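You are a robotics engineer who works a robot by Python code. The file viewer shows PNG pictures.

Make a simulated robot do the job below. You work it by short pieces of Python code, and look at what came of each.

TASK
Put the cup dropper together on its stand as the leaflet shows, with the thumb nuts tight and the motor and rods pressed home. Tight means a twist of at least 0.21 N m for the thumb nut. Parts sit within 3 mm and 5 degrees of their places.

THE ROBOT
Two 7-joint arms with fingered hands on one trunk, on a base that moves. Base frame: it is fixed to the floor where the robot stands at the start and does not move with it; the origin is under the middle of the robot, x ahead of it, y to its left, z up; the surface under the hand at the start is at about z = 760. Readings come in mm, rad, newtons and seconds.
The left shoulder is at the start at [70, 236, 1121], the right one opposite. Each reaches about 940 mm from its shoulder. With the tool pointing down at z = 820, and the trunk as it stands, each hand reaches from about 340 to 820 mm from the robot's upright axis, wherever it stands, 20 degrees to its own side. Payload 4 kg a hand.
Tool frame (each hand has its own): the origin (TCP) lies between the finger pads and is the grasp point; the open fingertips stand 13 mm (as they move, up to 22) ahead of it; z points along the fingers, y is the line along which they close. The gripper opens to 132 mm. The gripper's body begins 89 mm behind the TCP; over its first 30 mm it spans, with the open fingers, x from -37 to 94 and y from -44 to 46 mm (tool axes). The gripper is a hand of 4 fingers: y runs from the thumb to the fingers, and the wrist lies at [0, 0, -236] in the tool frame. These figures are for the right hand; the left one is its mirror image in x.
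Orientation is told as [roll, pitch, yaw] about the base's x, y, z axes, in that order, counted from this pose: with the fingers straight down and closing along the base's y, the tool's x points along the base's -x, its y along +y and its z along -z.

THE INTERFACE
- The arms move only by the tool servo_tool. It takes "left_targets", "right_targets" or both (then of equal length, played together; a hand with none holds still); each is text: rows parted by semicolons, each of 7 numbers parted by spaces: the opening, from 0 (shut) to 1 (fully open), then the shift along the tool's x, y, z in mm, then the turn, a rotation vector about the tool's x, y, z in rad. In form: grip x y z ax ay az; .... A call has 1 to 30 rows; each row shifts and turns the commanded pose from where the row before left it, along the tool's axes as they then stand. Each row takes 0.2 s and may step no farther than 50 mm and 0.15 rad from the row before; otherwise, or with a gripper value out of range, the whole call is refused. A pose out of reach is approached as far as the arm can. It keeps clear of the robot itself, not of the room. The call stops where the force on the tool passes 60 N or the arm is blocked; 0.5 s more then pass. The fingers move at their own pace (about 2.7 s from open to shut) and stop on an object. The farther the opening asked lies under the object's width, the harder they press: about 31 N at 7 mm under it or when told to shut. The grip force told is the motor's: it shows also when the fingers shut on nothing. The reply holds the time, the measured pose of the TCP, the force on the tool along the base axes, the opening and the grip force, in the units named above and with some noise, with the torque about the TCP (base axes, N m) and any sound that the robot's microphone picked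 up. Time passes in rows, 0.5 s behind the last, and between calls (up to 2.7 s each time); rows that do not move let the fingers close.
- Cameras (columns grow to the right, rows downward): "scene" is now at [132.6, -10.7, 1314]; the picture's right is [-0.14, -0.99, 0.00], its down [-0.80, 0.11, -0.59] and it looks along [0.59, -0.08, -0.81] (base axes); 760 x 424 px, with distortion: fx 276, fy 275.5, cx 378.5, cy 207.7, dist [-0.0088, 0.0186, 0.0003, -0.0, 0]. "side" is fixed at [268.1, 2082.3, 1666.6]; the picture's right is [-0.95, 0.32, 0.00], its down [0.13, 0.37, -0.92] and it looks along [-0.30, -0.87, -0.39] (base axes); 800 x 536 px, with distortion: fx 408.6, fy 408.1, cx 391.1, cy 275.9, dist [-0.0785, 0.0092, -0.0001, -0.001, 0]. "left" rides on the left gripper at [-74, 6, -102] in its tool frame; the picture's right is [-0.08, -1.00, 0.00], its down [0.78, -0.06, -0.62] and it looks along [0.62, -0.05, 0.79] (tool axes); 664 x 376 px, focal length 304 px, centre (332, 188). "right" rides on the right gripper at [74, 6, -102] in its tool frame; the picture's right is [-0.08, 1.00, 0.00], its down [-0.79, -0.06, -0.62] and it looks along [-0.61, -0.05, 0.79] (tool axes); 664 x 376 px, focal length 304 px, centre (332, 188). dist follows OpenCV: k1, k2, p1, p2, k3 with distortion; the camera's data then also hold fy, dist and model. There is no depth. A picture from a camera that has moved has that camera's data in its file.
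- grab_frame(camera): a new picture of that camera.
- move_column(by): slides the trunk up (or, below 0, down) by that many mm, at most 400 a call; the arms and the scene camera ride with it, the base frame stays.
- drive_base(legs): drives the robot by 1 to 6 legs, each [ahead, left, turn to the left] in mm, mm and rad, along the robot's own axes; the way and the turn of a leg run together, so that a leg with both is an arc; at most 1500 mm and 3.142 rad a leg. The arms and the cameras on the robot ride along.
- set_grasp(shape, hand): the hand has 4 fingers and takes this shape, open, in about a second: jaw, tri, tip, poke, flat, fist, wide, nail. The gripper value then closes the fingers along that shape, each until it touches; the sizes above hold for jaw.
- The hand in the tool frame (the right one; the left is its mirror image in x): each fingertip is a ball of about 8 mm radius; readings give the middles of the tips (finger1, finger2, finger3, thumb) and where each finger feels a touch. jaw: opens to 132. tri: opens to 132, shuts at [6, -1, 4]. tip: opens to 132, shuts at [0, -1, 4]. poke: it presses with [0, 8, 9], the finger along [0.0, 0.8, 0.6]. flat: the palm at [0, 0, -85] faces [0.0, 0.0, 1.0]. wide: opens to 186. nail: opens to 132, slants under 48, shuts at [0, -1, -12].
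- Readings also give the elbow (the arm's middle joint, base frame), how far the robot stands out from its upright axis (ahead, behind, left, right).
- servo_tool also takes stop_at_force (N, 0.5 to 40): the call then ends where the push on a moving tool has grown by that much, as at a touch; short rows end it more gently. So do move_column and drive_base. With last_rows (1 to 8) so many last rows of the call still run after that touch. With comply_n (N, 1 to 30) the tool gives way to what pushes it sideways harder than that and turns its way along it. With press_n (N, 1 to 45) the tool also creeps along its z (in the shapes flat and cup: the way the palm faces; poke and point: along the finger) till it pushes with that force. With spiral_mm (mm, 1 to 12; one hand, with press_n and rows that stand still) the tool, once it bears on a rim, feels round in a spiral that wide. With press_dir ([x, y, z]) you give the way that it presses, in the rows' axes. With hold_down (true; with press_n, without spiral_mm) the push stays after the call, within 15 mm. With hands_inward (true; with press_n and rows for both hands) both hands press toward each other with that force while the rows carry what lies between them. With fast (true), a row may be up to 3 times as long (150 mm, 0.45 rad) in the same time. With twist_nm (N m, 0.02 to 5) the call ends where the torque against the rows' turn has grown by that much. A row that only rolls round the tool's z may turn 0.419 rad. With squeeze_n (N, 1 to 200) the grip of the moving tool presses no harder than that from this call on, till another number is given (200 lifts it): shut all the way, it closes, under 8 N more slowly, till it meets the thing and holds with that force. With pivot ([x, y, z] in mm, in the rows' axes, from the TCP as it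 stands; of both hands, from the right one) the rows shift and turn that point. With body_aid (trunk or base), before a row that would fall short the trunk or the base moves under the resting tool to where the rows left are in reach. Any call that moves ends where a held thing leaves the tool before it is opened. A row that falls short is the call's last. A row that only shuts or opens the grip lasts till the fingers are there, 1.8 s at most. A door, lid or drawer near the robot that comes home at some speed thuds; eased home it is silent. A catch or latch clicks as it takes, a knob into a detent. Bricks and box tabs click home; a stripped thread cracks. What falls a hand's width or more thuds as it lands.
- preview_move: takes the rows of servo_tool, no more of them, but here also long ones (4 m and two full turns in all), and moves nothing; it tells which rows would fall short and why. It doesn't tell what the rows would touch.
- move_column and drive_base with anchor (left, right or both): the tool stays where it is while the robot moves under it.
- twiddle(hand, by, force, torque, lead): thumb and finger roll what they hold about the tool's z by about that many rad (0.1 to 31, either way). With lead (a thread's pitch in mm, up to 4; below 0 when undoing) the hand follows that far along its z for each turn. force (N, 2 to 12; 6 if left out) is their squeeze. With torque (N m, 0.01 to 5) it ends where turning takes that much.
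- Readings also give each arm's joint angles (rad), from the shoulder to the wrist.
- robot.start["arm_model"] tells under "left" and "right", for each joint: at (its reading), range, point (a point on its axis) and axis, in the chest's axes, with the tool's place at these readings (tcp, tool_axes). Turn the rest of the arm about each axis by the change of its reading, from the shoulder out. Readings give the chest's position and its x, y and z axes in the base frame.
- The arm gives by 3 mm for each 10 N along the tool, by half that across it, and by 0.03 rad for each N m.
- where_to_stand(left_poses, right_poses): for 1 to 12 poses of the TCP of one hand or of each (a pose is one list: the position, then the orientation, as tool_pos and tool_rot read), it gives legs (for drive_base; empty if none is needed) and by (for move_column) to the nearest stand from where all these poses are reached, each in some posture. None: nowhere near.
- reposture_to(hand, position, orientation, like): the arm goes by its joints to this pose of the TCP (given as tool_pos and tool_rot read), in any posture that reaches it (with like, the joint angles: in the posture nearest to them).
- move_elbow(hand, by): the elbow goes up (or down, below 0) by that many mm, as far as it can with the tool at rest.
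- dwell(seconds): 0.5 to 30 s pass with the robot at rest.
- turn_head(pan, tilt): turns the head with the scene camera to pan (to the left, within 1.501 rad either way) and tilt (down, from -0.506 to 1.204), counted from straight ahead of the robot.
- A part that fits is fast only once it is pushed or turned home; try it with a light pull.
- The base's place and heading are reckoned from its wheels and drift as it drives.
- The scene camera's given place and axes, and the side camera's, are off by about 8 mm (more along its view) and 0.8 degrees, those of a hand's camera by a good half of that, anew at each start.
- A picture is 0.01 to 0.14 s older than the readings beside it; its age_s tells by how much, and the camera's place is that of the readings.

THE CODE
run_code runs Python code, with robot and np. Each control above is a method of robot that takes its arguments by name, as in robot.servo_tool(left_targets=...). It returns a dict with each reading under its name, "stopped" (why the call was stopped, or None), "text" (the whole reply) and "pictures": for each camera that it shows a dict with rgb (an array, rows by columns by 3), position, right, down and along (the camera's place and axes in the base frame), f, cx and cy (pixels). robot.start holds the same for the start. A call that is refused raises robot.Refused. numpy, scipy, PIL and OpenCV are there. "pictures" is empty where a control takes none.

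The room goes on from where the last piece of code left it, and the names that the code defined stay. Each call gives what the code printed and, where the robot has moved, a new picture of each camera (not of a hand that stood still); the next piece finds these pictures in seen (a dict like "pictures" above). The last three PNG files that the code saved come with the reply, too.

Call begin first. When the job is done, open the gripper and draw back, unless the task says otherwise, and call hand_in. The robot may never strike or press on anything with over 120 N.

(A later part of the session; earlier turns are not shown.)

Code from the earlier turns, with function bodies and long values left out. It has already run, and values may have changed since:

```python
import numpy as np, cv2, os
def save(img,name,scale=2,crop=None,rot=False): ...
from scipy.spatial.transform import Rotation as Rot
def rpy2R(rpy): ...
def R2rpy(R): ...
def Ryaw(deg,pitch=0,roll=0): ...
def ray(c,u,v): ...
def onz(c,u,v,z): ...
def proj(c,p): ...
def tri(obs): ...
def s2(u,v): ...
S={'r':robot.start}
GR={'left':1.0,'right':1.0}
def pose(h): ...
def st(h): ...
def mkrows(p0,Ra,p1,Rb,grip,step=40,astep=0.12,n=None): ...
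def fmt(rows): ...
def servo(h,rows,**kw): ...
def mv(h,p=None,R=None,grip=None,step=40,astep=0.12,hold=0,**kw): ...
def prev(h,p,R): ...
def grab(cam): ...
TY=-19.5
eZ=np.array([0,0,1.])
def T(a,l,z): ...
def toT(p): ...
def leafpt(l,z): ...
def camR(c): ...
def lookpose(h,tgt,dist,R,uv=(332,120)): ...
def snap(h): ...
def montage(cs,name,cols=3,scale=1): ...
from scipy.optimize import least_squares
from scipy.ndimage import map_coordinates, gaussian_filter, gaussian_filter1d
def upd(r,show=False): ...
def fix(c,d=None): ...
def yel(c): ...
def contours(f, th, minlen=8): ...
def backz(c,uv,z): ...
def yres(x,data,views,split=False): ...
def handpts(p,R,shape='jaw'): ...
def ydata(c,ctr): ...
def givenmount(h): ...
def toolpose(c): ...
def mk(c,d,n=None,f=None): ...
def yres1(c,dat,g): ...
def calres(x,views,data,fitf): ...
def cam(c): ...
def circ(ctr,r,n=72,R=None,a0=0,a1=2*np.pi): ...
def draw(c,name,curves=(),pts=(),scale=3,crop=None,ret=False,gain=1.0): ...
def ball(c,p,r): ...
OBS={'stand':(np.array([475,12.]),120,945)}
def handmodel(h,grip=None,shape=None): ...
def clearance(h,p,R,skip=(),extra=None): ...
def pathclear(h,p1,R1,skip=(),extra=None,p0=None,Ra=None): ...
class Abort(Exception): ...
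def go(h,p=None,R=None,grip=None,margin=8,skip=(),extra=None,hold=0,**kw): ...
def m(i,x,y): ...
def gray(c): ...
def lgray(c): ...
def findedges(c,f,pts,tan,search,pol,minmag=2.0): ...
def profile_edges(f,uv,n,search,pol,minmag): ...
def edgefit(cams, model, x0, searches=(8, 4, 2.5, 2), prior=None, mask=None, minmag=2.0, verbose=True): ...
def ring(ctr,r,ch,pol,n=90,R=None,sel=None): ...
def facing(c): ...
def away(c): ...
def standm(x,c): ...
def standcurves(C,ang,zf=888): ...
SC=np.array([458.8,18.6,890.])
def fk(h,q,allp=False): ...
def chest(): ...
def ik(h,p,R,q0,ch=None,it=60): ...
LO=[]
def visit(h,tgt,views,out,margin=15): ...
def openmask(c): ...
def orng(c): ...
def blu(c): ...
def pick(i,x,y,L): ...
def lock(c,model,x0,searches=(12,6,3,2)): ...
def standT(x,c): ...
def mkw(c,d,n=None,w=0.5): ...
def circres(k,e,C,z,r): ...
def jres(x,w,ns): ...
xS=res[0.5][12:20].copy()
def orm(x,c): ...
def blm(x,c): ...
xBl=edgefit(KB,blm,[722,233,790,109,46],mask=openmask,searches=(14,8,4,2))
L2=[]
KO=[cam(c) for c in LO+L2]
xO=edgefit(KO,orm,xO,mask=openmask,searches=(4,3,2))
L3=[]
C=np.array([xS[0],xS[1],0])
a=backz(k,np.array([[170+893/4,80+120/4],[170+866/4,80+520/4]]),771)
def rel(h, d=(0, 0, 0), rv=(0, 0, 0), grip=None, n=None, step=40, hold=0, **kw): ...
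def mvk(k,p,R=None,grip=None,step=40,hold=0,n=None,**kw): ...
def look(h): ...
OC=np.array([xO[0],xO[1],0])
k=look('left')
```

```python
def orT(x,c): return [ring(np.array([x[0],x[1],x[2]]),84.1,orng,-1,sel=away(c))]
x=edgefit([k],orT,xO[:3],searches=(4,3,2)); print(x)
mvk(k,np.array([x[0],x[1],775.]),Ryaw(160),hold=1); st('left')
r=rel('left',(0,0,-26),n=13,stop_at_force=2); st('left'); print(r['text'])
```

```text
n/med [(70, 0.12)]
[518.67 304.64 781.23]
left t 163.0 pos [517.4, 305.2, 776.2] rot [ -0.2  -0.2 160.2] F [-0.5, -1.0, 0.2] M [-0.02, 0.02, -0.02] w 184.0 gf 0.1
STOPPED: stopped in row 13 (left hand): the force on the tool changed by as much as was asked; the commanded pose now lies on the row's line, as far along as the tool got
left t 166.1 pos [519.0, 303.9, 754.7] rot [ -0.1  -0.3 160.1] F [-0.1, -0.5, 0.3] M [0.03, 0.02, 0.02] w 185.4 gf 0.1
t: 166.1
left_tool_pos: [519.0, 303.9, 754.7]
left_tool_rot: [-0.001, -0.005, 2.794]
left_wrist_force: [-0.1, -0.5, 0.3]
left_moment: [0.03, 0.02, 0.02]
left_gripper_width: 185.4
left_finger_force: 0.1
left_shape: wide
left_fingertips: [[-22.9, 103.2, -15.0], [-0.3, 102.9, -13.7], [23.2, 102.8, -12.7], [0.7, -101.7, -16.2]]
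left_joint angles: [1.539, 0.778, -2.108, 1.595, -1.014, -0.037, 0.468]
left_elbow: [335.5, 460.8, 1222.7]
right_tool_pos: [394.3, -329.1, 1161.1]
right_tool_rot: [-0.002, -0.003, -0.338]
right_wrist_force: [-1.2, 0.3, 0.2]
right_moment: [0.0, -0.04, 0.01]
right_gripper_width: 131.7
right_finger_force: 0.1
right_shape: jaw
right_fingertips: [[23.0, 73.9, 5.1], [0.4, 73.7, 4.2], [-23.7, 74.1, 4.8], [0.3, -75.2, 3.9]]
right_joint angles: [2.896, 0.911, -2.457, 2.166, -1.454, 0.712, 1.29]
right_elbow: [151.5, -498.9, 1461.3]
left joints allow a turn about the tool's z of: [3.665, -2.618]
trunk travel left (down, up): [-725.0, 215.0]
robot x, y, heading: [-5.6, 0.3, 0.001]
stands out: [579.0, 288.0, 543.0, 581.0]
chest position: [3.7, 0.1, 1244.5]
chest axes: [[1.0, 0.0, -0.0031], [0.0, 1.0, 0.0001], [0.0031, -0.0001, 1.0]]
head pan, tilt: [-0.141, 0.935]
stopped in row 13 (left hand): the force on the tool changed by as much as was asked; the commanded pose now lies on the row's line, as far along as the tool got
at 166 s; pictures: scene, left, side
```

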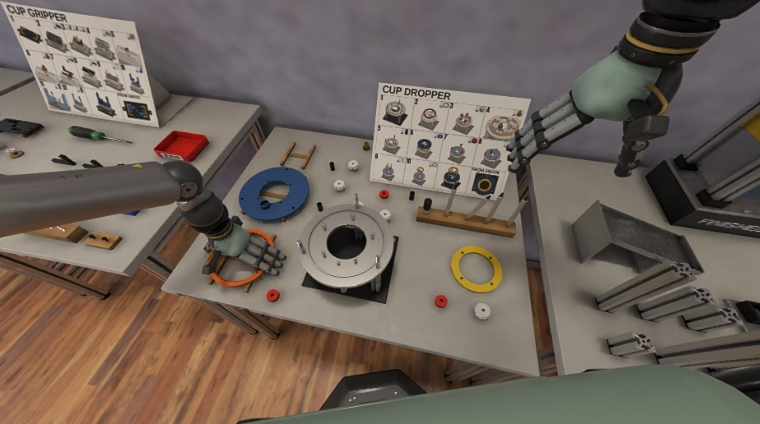

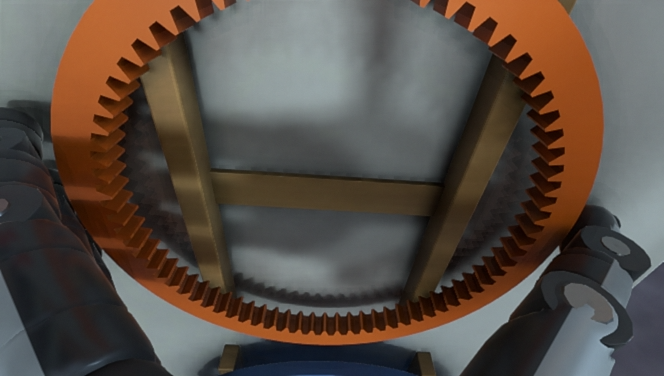

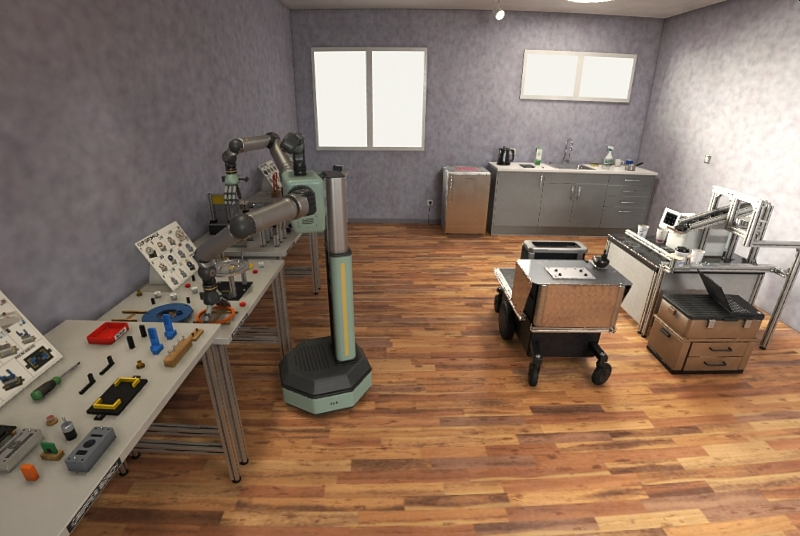

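```python
ZT=760.4
def ft(h):
    r=S['r']; print('  tips',r[h+'_fingertips'],[l for l in r['text'].split('\n') if 'touch' in l or 'feel' in l])
rel('left',(0,0,15),hold=1); k=look('left'); x=edgefit([k],orT,[518.6,304.6,781.2],searches=(4,3,2)); print(x,k['p'])
mvk(k,np.array([x[0],x[1],x[2]-11.5]),Ryaw(160),hold=1); st('left')
r=servo('left',[[0.8,0,0,0,0,0,0]]*4,squeeze_n=12); st('left'); ft('left')
rel('left',(0,0,20),n=4,hold=2); st('left'); ft('left')
```

```text
n/med [(67, 0.12)]
[518.09 305.11 781.07] [517.2  304.24 770.21]
left t 167.8 pos [518.1, 305.7, 770.1] rot [ -0.2  -0.2 160.1] F [0.3, 0.2, 0.2] M [-0.02, 0.02, 0.01] w 185.4 gf 0.0
  > left_touch: [[-22.6, 81.6, -10.5], [0.2, 84.3, -10.9], [21.7, 82.8, -11.2], [-0.8, -82.9, -11.3]]
left t 169.6 pos [518.1, 305.2, 770.4] rot [ -0.1  -0.1 160.1] F [0.3, -1.6, 2.2] M [0.2, 0.0, -0.02] w 167.9 gf 12.1
  tips [[-22.7, 90.1, -4.9], [0.6, 92.8, -6.9], [22.8, 88.4, -5.3], [0.5, -92.4, -6.6]] ['left_touch: [[-22.6, 81.6, -10.5], [0.2, 84.3, -10.9], [21.7, 82.8, -11.2], [-0.8, -82.9, -11.3]]']
  > left_touch: [[-21.8, 81.8, -10.6], [0.2, 84.3, -11.1], [21.3, 81.2, -12.5], [-1.4, -83.6, -11.7]]
left t 170.9 pos [518.4, 306.9, 789.9] rot [  0.3  -0.1 160.1] F [0.3, 0.3, -0.9] M [0.01, 0.02, 0.01] w 168.1 gf 11.8
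  tips [[-22.7, 90.1, -4.9], [-0.2, 90.6, -6.9], [22.8, 88.4, -5.3], [0.5, -92.4, -6.6]] ['left_touch: [[-21.8, 81.8, -10.6], [0.2, 84.3, -11.1], [21.3, 81.2, -12.5], [-1.4, -83.6, -11.7]]']
at 171 s; pictures: scene, left, side
```

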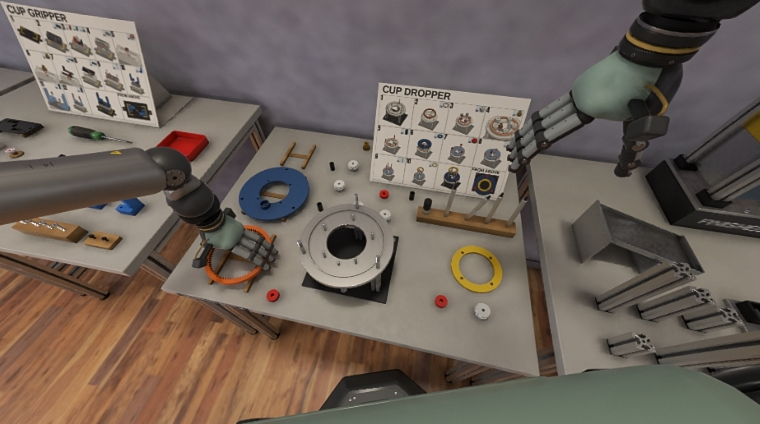

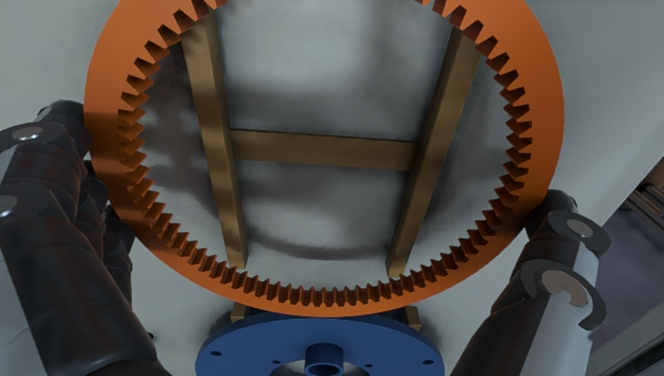

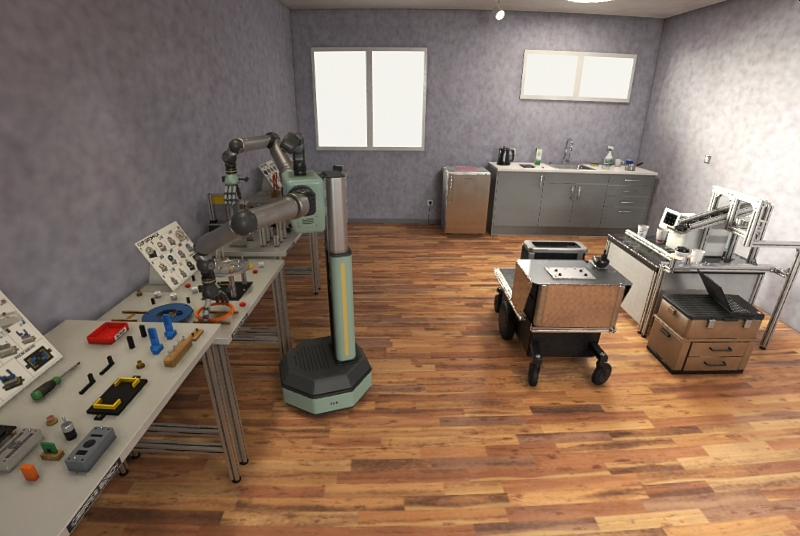

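```python
del OBS['orange']
rel('left',(0,0,190),step=25)
C=np.array([xS[0],xS[1],0])
go('left',C+985*eZ,Ryaw(170.5),step=25,hold=2)
k=look('left'); st('left'); ft('left')
def tiltR(a,b): return Rot.from_rotvec([a,b,0]).as_matrix()
def heldring(x,c):
    Rr=c['R']@tiltR(x[3],x[4]); return [ring(c['p']+c['R']@x[:3],84.1,orng,-1,R=Rr,sel=away(c))]
def widemask(c):
    m=np.ones((376,664),np.uint8)
    for pl in [[(0,90),(90,95),(100,170),(140,220),(190,376),(0,376)],[(450,376),(520,230),(520,185),(580,180),(664,230),(664,376)]]: cv2.fillPoly(m,[np.array(pl,np.int32)],0)
    return m>0
xh=edgefit([k],heldring,[0,0,-11,0,0],mask=widemask,searches=(6,3,2),prior=lambda x:[x[3]/0.03,x[4]/0.03]); print(xh[:3],np.degrees(xh[3:]))
draw(k,'a.png',[heldring(xh,k)[0][0],circ(C+895.2*eZ,85.7),circ(C+894*eZ,108),circ(C+894*eZ,46)],scale=2.5)
```

```text
> left_touch: [[-21.8, 80.5, -11.4], [0.3, 84.6, -11.4], [21.5, 81.2, -10.9], [-1.0, -83.9, -11.5]]
  > left_touch: [[-22.1, 81.0, -9.9], [-0.3, 84.5, -9.8], [21.8, 80.8, -9.6], [-2.0, -83.7, -10.5]]
  > left_touch: [[-21.9, 81.3, -10.0], [-0.7, 83.8, -10.3], [21.7, 80.1, -9.7], [-0.9, -83.3, -11.4]]
left t 176.9 pos [458.3, 16.6, 982.1] rot [  0.1   0.2 170.4] F [-0.2, -0.8, -0.6] M [0.01, -0.02, -0.01] w 167.4 gf 12.4
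  tips [[-22.4, 89.6, -5.2], [0.3, 90.8, -6.0], [23.2, 88.4, -5.1], [-0.1, -92.8, -8.2]] ['left_touch: [[-21.9, 81.3, -10.0], [-0.7, 83.8, -10.3], [21.7, 80.1, -9.7], [-0.9, -83.3, -11.4]]']
  n/med [(54, 0.26)]
[-0.45 -0.38 -9.52] [0.38 0.35]
at 177 s; pictures: scene, left, side, a.png
```

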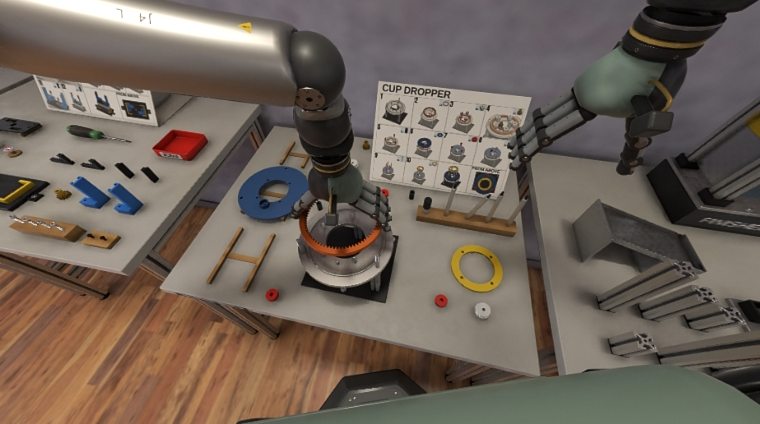

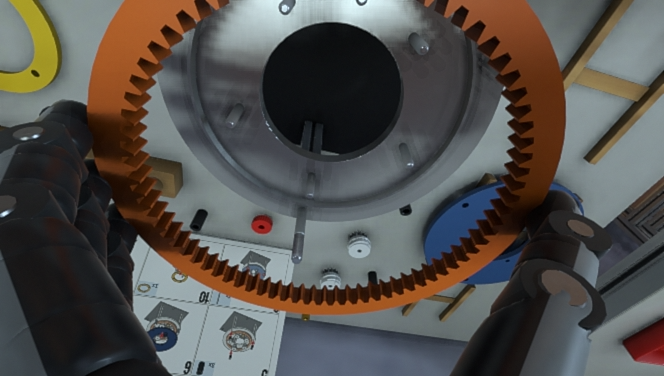

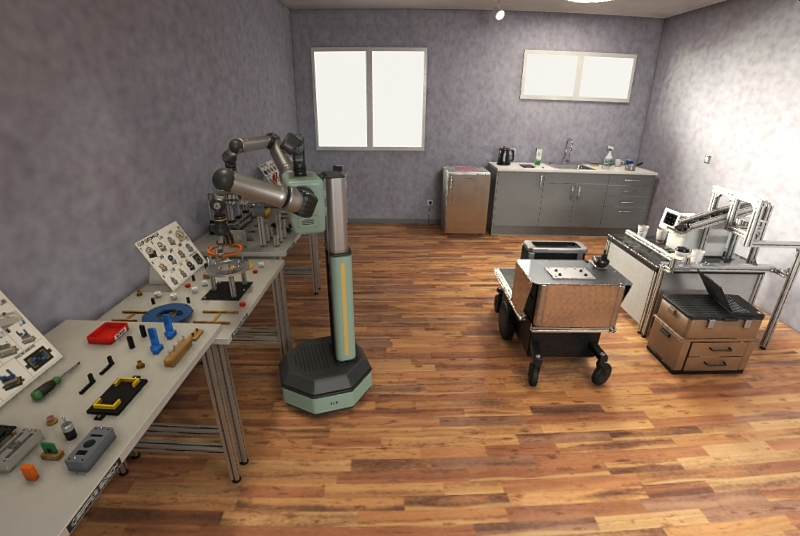

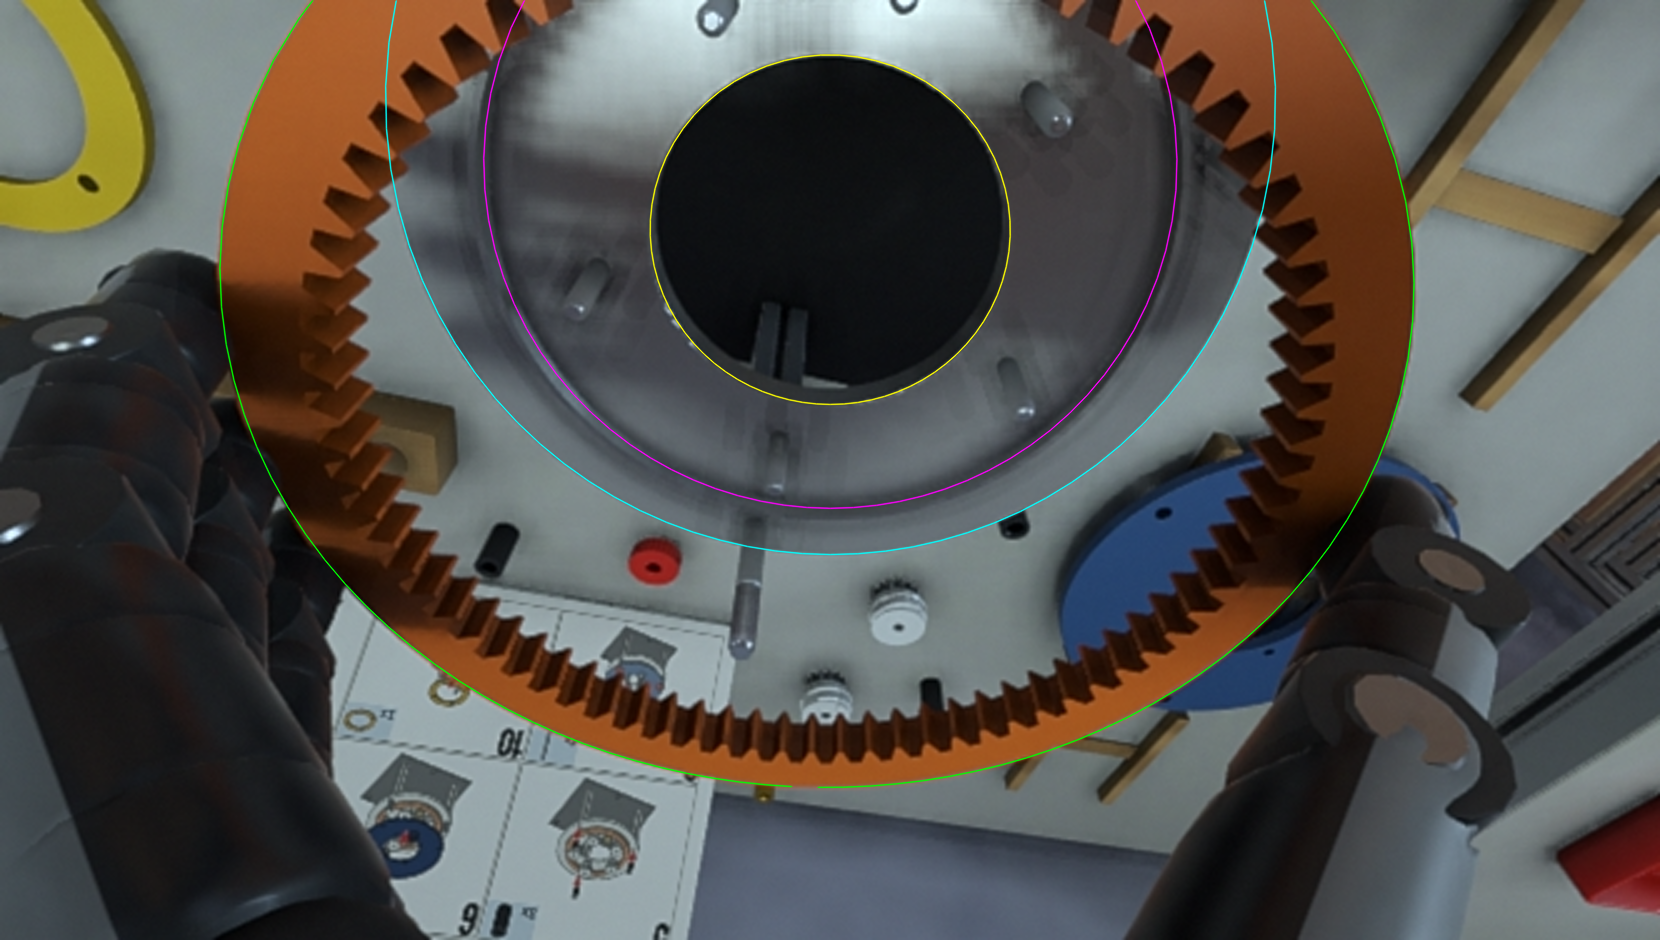

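```python
def target_for(k,off,pt,R): return np.array(pt)-R@np.array(off)
Rt=Ryaw(170.5)
p=target_for(k,xh[:3],C+960*eZ,Rt); mvk(k,p,Rt,step=15,hold=1)
r=rel('left',(0,0,-38),n=8,stop_at_force=3); st('left')
k=look('left'); ft('left')
xh=edgefit([k],heldring,xh,mask=widemask,searches=(4,3,2),prior=lambda x:[x[3]/0.03,x[4]/0.03]); print(xh[:3],np.degrees(xh[3:]))
def holeT(x,c): return [ring(np.array([x[0],x[1],894]),46,lgray,1,n=120,sel=facing(c)),ring(np.array([x[0],x[1],886]),46,lgray,1,n=120,sel=away(c))]
x=edgefit([k],lambda x,c:holeT(x,c)[:1],C[:2],searches=(4,3,2)); print('stand',x,'ring',k['p']+k['R']@xh[:3])
draw(k,'a.png',[heldring(xh,k)[0][0],circ(C+895.2*eZ,85.7),circ(C+894*eZ,108),circ(C+894*eZ,46)]+standcurves(C,np.radians(TY),894),scale=2.5,gain=1.5)
```

```text
> left_touch: [[-22.3, 81.2, -9.9], [-0.4, 84.3, -10.0], [22.0, 80.3, -10.0], [-1.3, -83.5, -11.3]]
  > left_touch: [[-22.4, 80.5, -9.7], [0.1, 82.6, -10.4], [21.7, 79.9, -10.0], [-0.6, -84.8, -11.1]]
left t 180.1 pos [460.7, 18.2, 912.6] rot [ -0.5   0.1 170.3] F [1.0, -0.3, -0.8] M [0.04, -0.01, -0.03] w 167.7 gf 11.3
  > left_touch: [[-21.9, 79.9, -10.5], [0.3, 83.0, -9.8], [22.0, 80.4, -9.3], [-1.0, -85.0, -10.3]]
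  tips [[-22.6, 88.4, -5.2], [0.4, 90.3, -5.5], [23.2, 88.4, -5.1], [-0.1, -92.8, -8.2]] ['left_touch: [[-21.9, 79.9, -10.5], [0.3, 83.0, -9.8], [22.0, 80.4, -9.3], [-1.0, -85.0, -10.3]]']
  n/med [(53, 0.21)]
[-0.44 -0.94 -9.53] [0.34 0.3 ]
  n/med [(36, 0.07)]
stand [459.65  17.41] ring [460.13  18.9  922.42]
at 181 s; pictures: scene, left, side, a.png
```

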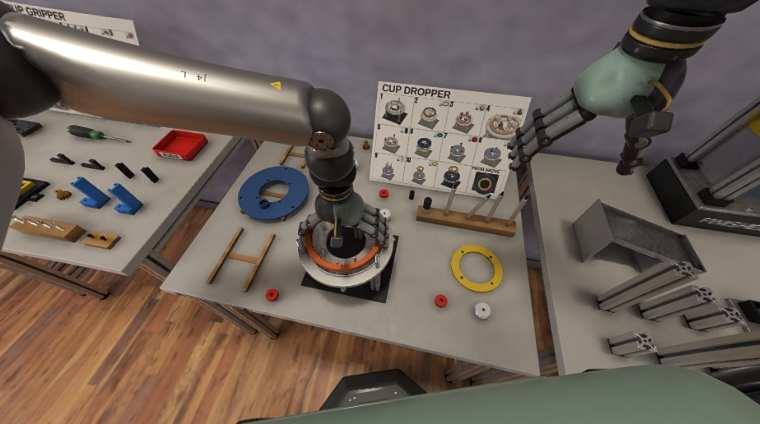

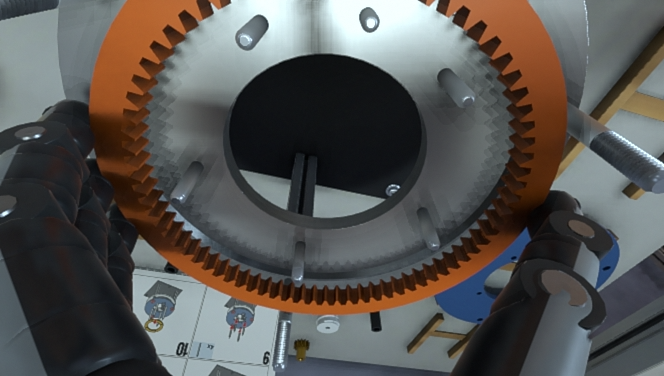

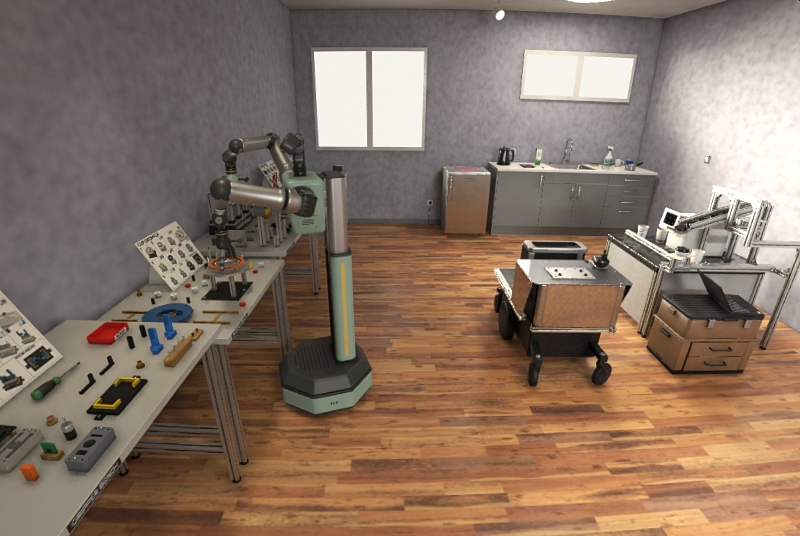

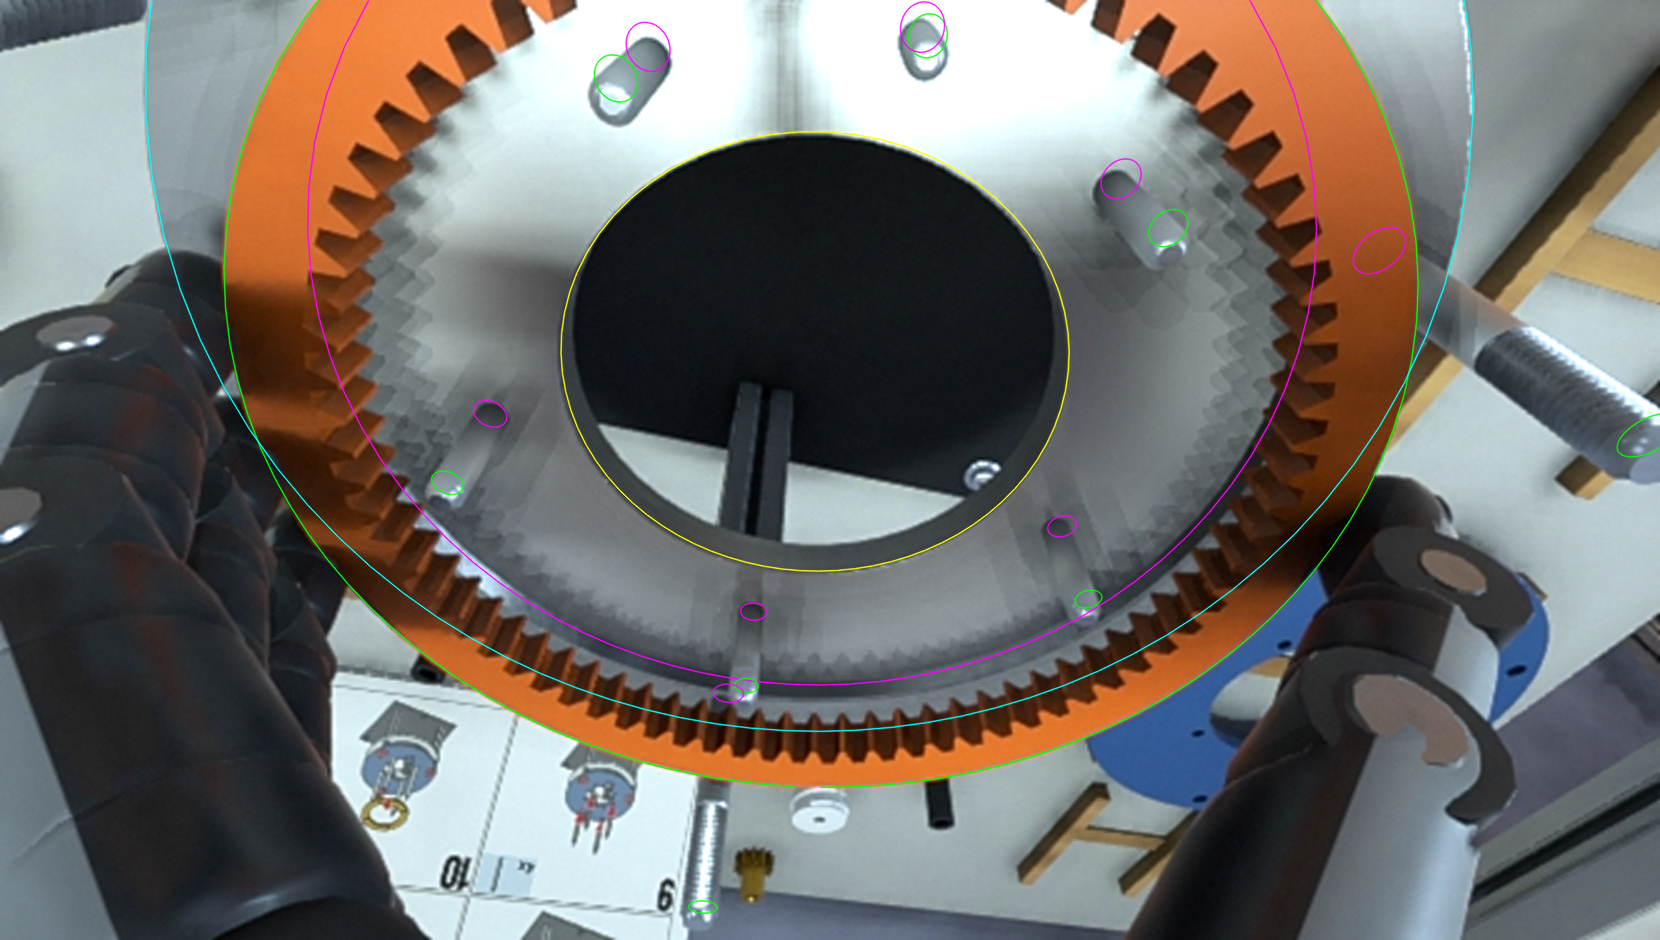

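```python
def upd(r,show=False):
    if r is not None and 'right_tool_pos' in r: S['r']=r
    if r.get('stopped'): print('STOPPED:',r['stopped'][:110])
    for line in r['text'].split('\n'):
        key=line.split(':')[0].strip()
        if show or (key not in robot.start and 'joints allow a turn' not in key and 'mean force' not in key and '_touch' not in key): 
            if line.strip() and not line.startswith('stopped'): print('  >',line)
    return r
rel('left',(-0.7,-1.3,-7),n=2,hold=1)
r=rel('left',(0,0,-12),n=12,stop_at_force=3); st('left')
k=look('left'); ft('left')
xh=edgefit([k],heldring,xh,mask=widemask,searches=(4,3,2),prior=lambda x:[x[3]/0.03,x[4]/0.03]); print(xh[:3],np.degrees(xh[3:]))
def hole3(x,c): return [ring(np.array([x[0],x[1],x[2]]),46,lgray,1,n=120,sel=facing(c))]
x=edgefit([k],lambda x,c:holeT(x,c)[:1],C[:2],searches=(4,3,2)); print('stand',x,'ring',k['p']+k['R']@xh[:3])
draw(k,'a.png',[heldring(xh,k)[0][0],circ(np.array([*x,894]),108),circ(np.array([*x,894]),46)],scale=2.5,gain=1.5)
```

```text
STOPPED: stopped in row 11 (left hand): the force on the tool changed by as much as was asked; the commanded pose now l
left t 184.0 pos [458.8, 15.9, 898.5] rot [ -0.1   0.  170.4] F [-0.1, -0.5, 0.4] M [-0.08, 0.01, -0.04] w 167.8 gf 12.1
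  tips [[-22.6, 88.8, -5.2], [0.4, 90.3, -5.5], [23.2, 88.4, -5.1], [-0.1, -92.8, -8.2]] ['left_touch: [[-22.0, 84.1, -4.0], [-0.3, 83.0, -10.0], [21.6, 83.2, -2.0], [-1.2, -85.0, -10.3]]']
  n/med [(54, 0.09)]
[-0.46 -0.85 -9.42] [ 0.15 -0.46]
  n/med [(36, 0.12)]
stand [459.57  18.45] ring [458.69  17.33 907.67]
at 185 s; pictures: scene, left, side, a.png
```

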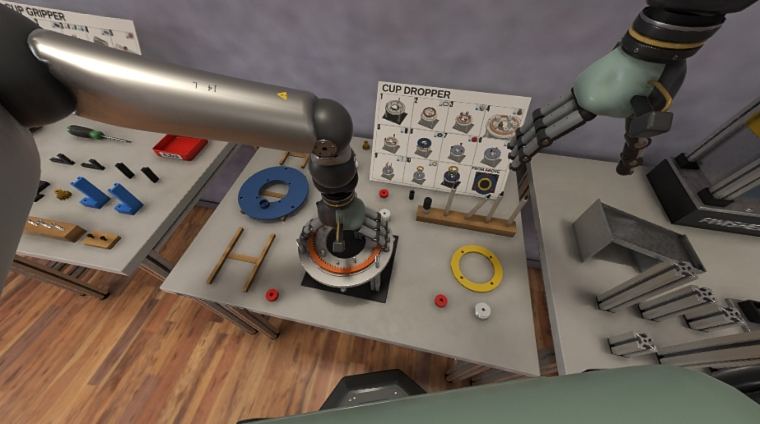

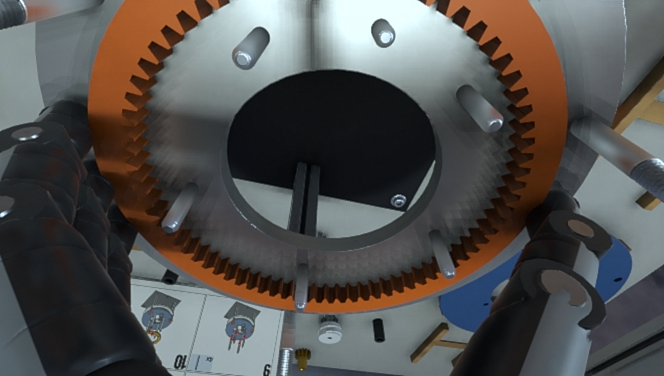

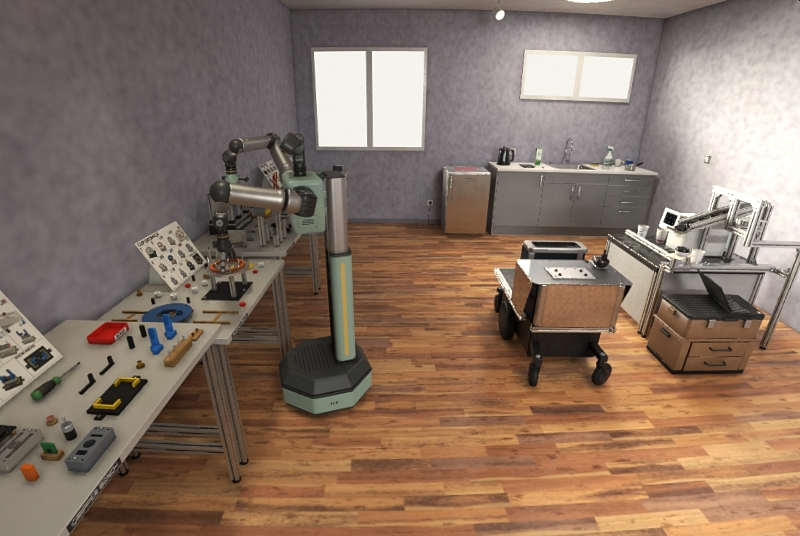

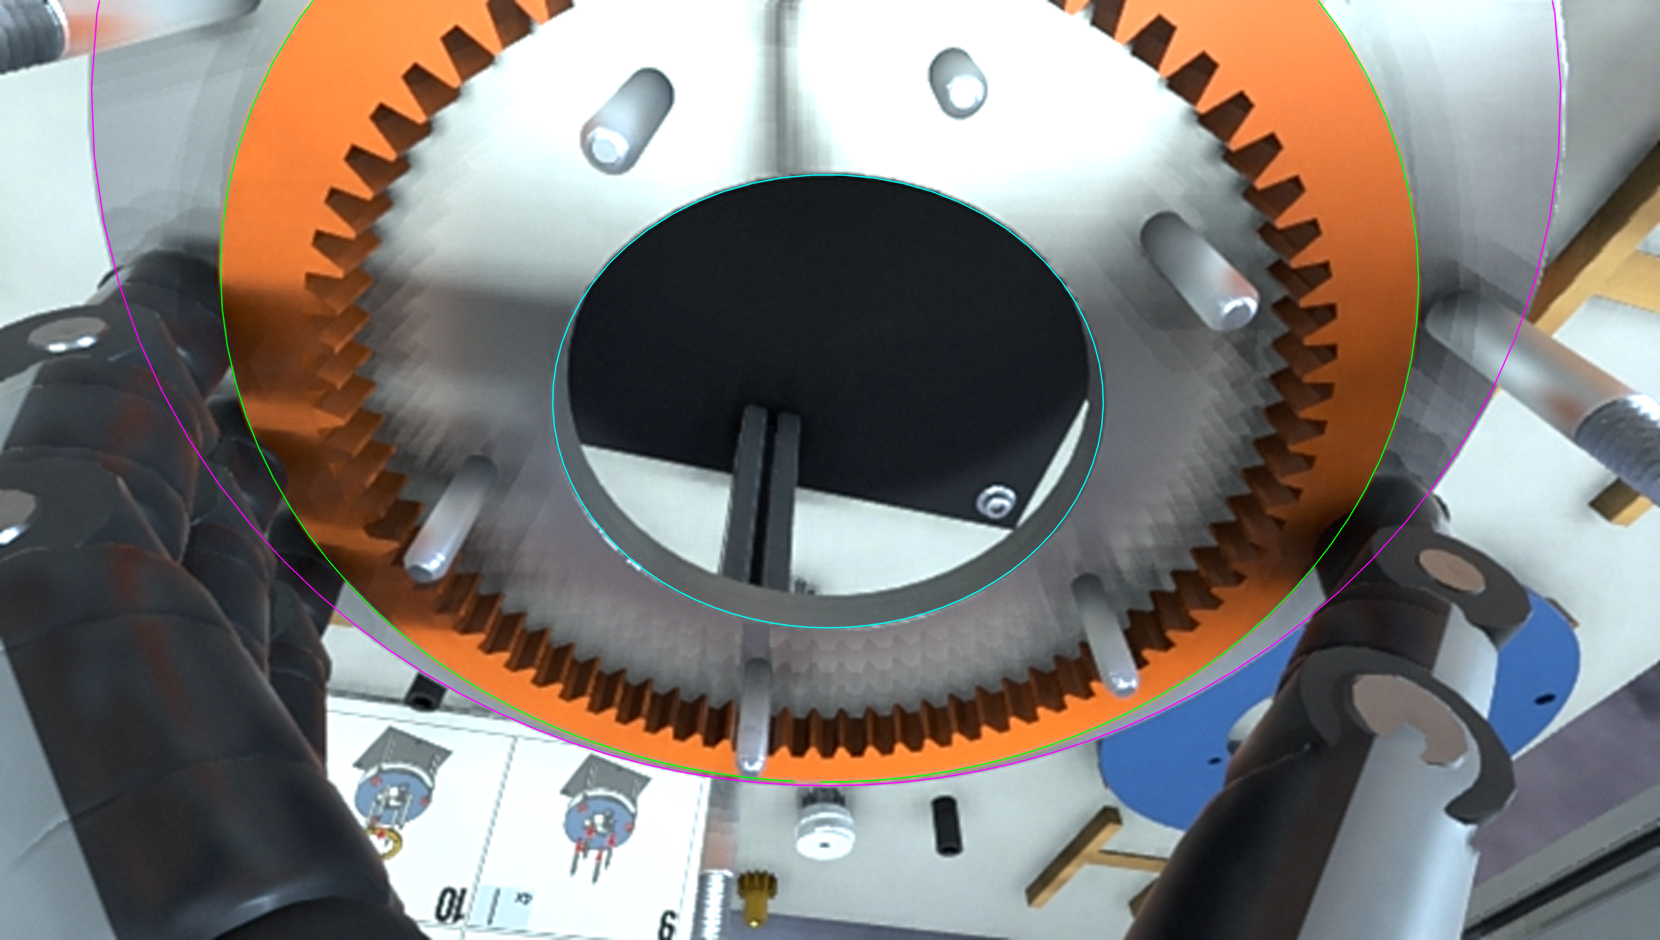

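```python
KC=[k]
for it in range(3):
    d=np.array([*x,0])-(k['p']+k['R']@xh[:3]); d[2]=0; print('err',d)
    if np.linalg.norm(d)<0.5: break
    rel('left',0.8*d,n=1,hold=2); k=look('left')
    xh=edgefit([k],heldring,xh,mask=widemask,searches=(4,3,2),prior=lambda x:[x[3]/0.03,x[4]/0.03],verbose=False)
    x=edgefit([k],lambda x,c:holeT(x,c)[:1],C[:2],searches=(4,3,2),verbose=False); print('stand',x,'ring',k['p']+k['R']@xh[:3],xh[:3]); st('left')
```

```text
err [0.89 1.13 0.  ]
stand [458.47  17.6 ] ring [458.47  17.2  907.09] [-0.46 -0.58 -9.35]
left t 185.7 pos [458.9, 16.5, 897.0] rot [  0.    0.  170.3] F [-1.7, -2.4, 1.9] M [-0.13, -0.01, -0.07] w 167.2 gf 11.8
err [-0.   0.4  0. ]
at 186 s; pictures: scene, side
```

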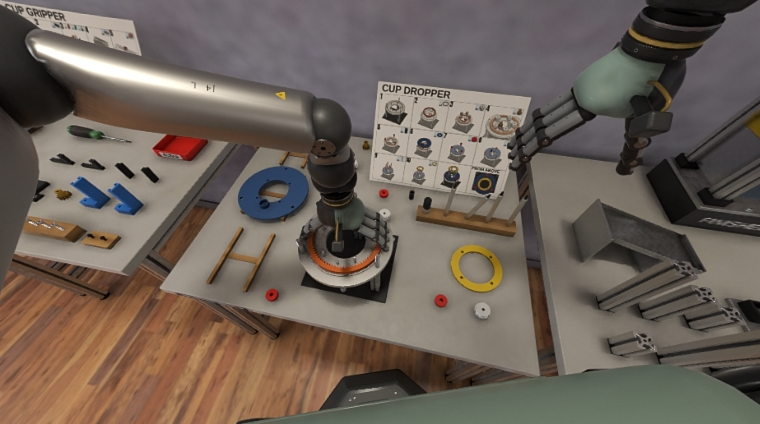

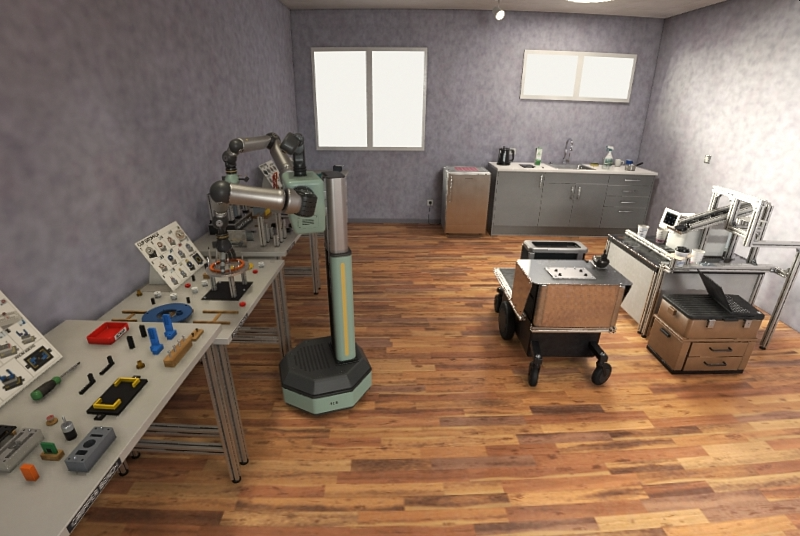

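```python
servo('left',[[g,0,0,0,0,0,0] for g in (0.86,0.9,0.93,0.96,0.98,0.98)]); st('left')
rel('left',(0,0,12),n=2,hold=1); k=look('left'); KC.append(k)
def freering(x,c): return [ring(x[:3],84.1,orng,-1,R=tiltR(x[3],x[4]),sel=away(c))]
xr=edgefit([k],freering,[459,18,904,0,0],mask=widemask,searches=(6,3,2),prior=lambda x:[x[3]/0.05,x[4]/0.05]); print(xr[:3],np.degrees(xr[3:]))
x=edgefit([k],lambda x,c:holeT(x,c)[:1],C[:2],searches=(4,3,2),verbose=False); print(x)
rel('left',(0,0,75),step=20,hold=1); k2=look('left'); KC.append(k2)
xr=edgefit([k2],freering,xr,mask=widemask,searches=(6,3,2),prior=lambda x:[x[3]/0.05,x[4]/0.05]); print(xr[:3],np.degrees(xr[3:]))
draw(k,'a.png',[],scale=2.5,gain=1.4)
```

```text
left t 187.7 pos [459.9, 17.9, 896.8] rot [ -0.4   0.1 170.3] F [-0.2, -0.4, -0.1] M [0.0, 0.02, 0.01] w 181.4 gf 0.1
  n/med [(70, 0.07)]
[459.02  17.97 903.58] [ 0.01 -0.35]
[459.28  17.61]
  n/med [(65, 0.08)]
[459.4   17.46 904.85] [ 0.31 -0.41]
at 191 s; pictures: scene, left, side, a.png
```

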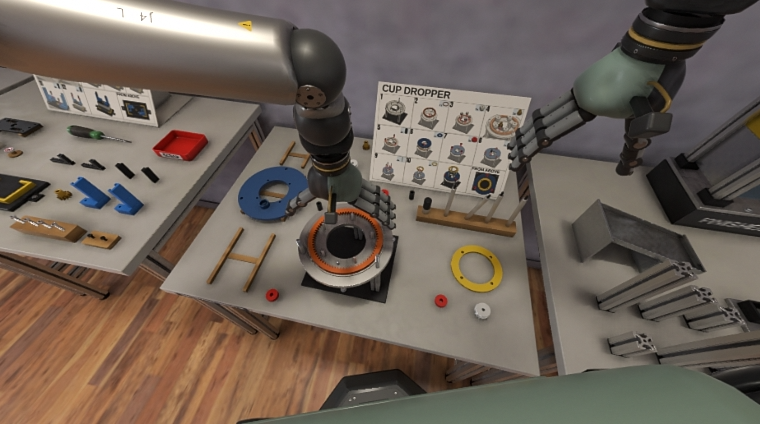

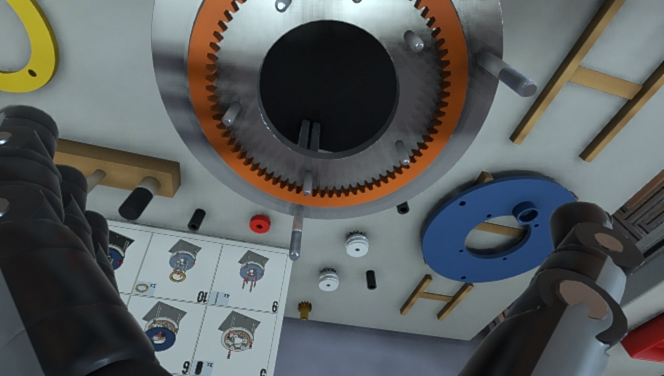

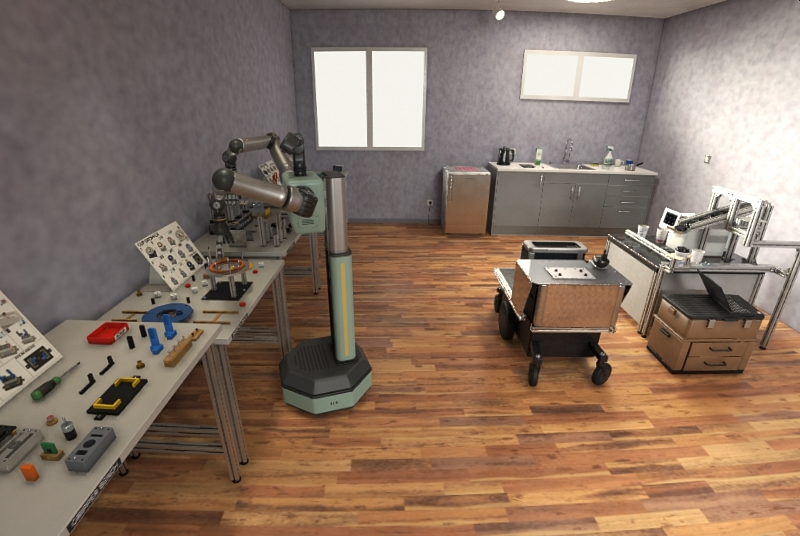

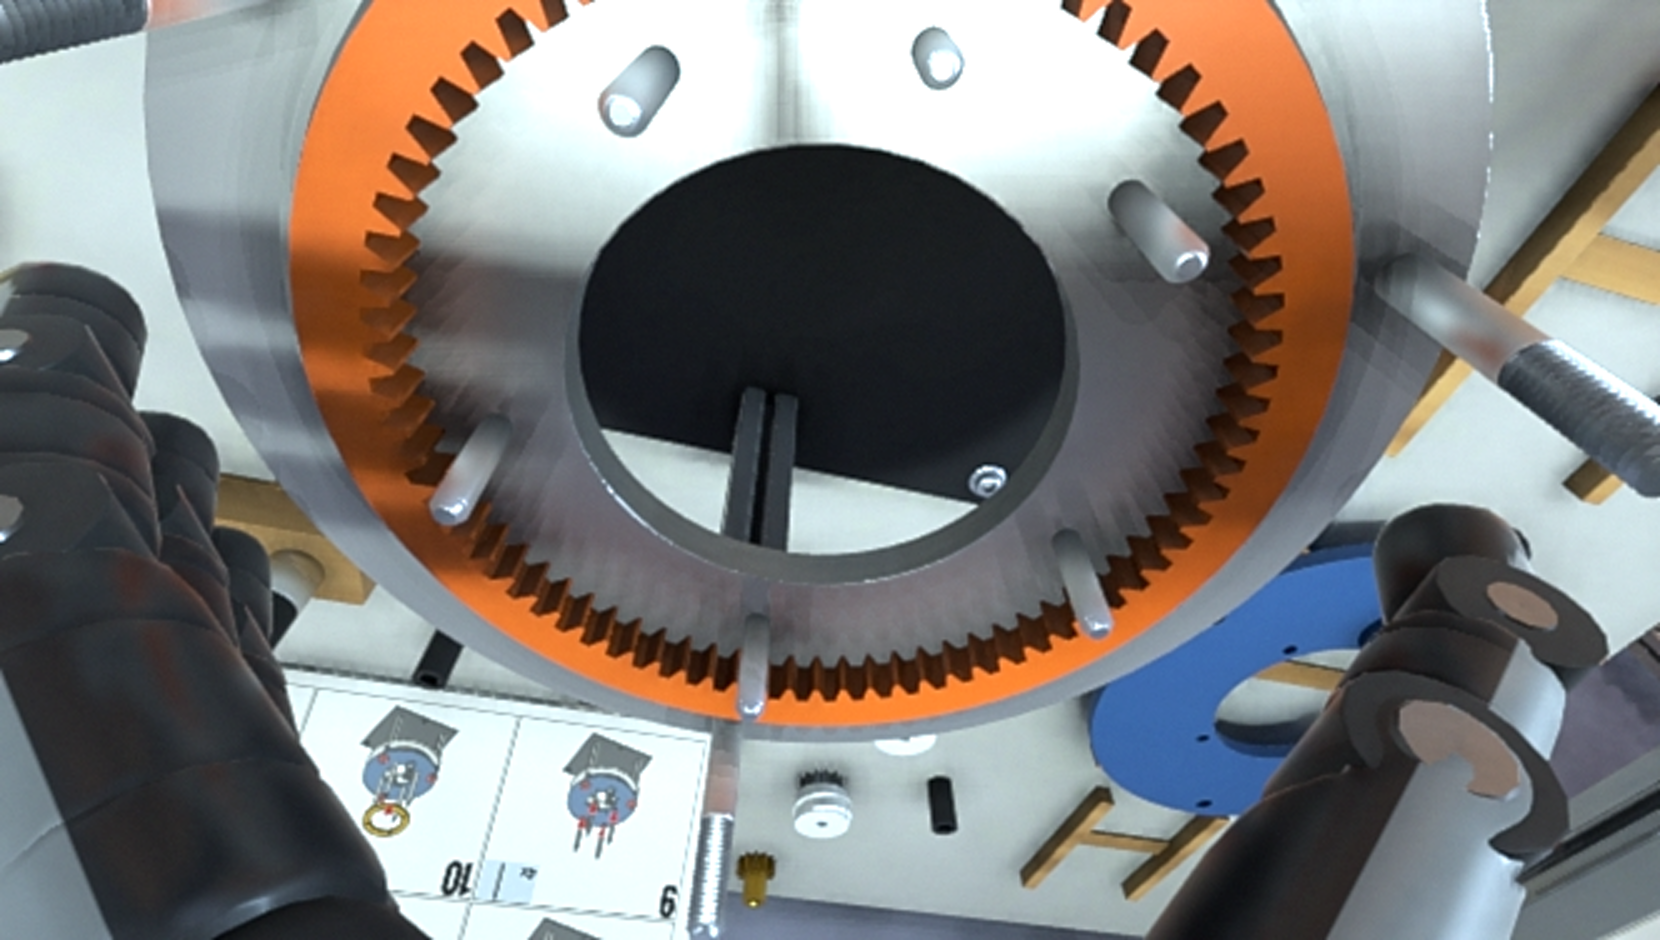

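```python
def px(x,y,s=2.5,o=(0,0)): return np.array([(x+.5)/s-.5+o[0],(y+.5)/s-.5+o[1]])
obs=[(KC[1],{3:(621,108),2:(1189,263),1:(1099,628),0:(750,713),4:(449,513),'p':(942,63)}),(KC[0],{3:(605,148),2:(1240,308),1:(1124,684),0:(750,765),4:(424,570),'p':(964,91)})]
for k,o in obs:
    xc=edgefit([k],lambda x,c:holeT(x,c)[:1],C[:2],searches=(4,3,2),verbose=False)
    def f(x):
        r=[]
        for i,uv in o.items():
            a=x[0]+(np.pi if i=='p' else i*2*np.pi/5); p=np.array([x[3]+x[1]*np.cos(a),x[4]+x[1]*np.sin(a),x[5] if i=='p' else x[2]]); r+=list(proj(k,p)-px(*uv))
        return np.array(r+[(x[3]-xc[0])*3,(x[4]-xc[1])*3])
    s=least_squares(f,[np.radians(TY),60,918,459,18,905]); print(np.degrees(s.x[0]),s.x[1:],s.fun,xc)
def ringphase(k,ctr,z=904,r=72,N=None):
    a=np.linspace(0,2*np.pi,2880,endpoint=False); p=np.stack([ctr[0]+r*np.cos(a),ctr[1]+r*np.sin(a),0*a+z],1); uv=proj(k,p)
    ok=(uv[:,0]>2)&(uv[:,0]<661)&(uv[:,1]>2)&(uv[:,1]<373)
    v=map_coordinates(np.log(k['rgb'][...,0].astype(float)+5),[uv[:,1],uv[:,0]],order=1); v=v-gaussian_filter1d(v,40,mode='wrap'); v[~ok]=0
    if N is None: return [(n,round(abs((v*np.exp(-1j*n*a)).sum()))) for n in range(68,77)]
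    return np.degrees(-np.angle((v*np.exp(-1j*N*a)).sum())/N)
print(ringphase(KC[1],[459.02,17.97],903.58))
```

```text
-19.715492754320316 [ 60.31 917.81 459.29  17.78 904.09] [ 0.58  0.56 -0.37 -0.75  0.14  0.27  0.    0.07 -1.01 -0.19 -0.06  0.04  0.05  0.5 ] [459.28  17.61]
-19.540835484828992 [ 60.47 918.52 459.59  18.68 905.7 ] [ 0.68 -1.04 -1.85 -0.14  0.62  0.81  0.59  1.66 -0.22 -0.33 -0.09  0.06  0.06  0.66] [459.57  18.45]
[(68, 126), (69, 61), (70, 47), (71, 68), (72, 595), (73, 261), (74, 14), (75, 179), (76, 129)]
at 191 s; pictures: none, as the robot has not moved
```

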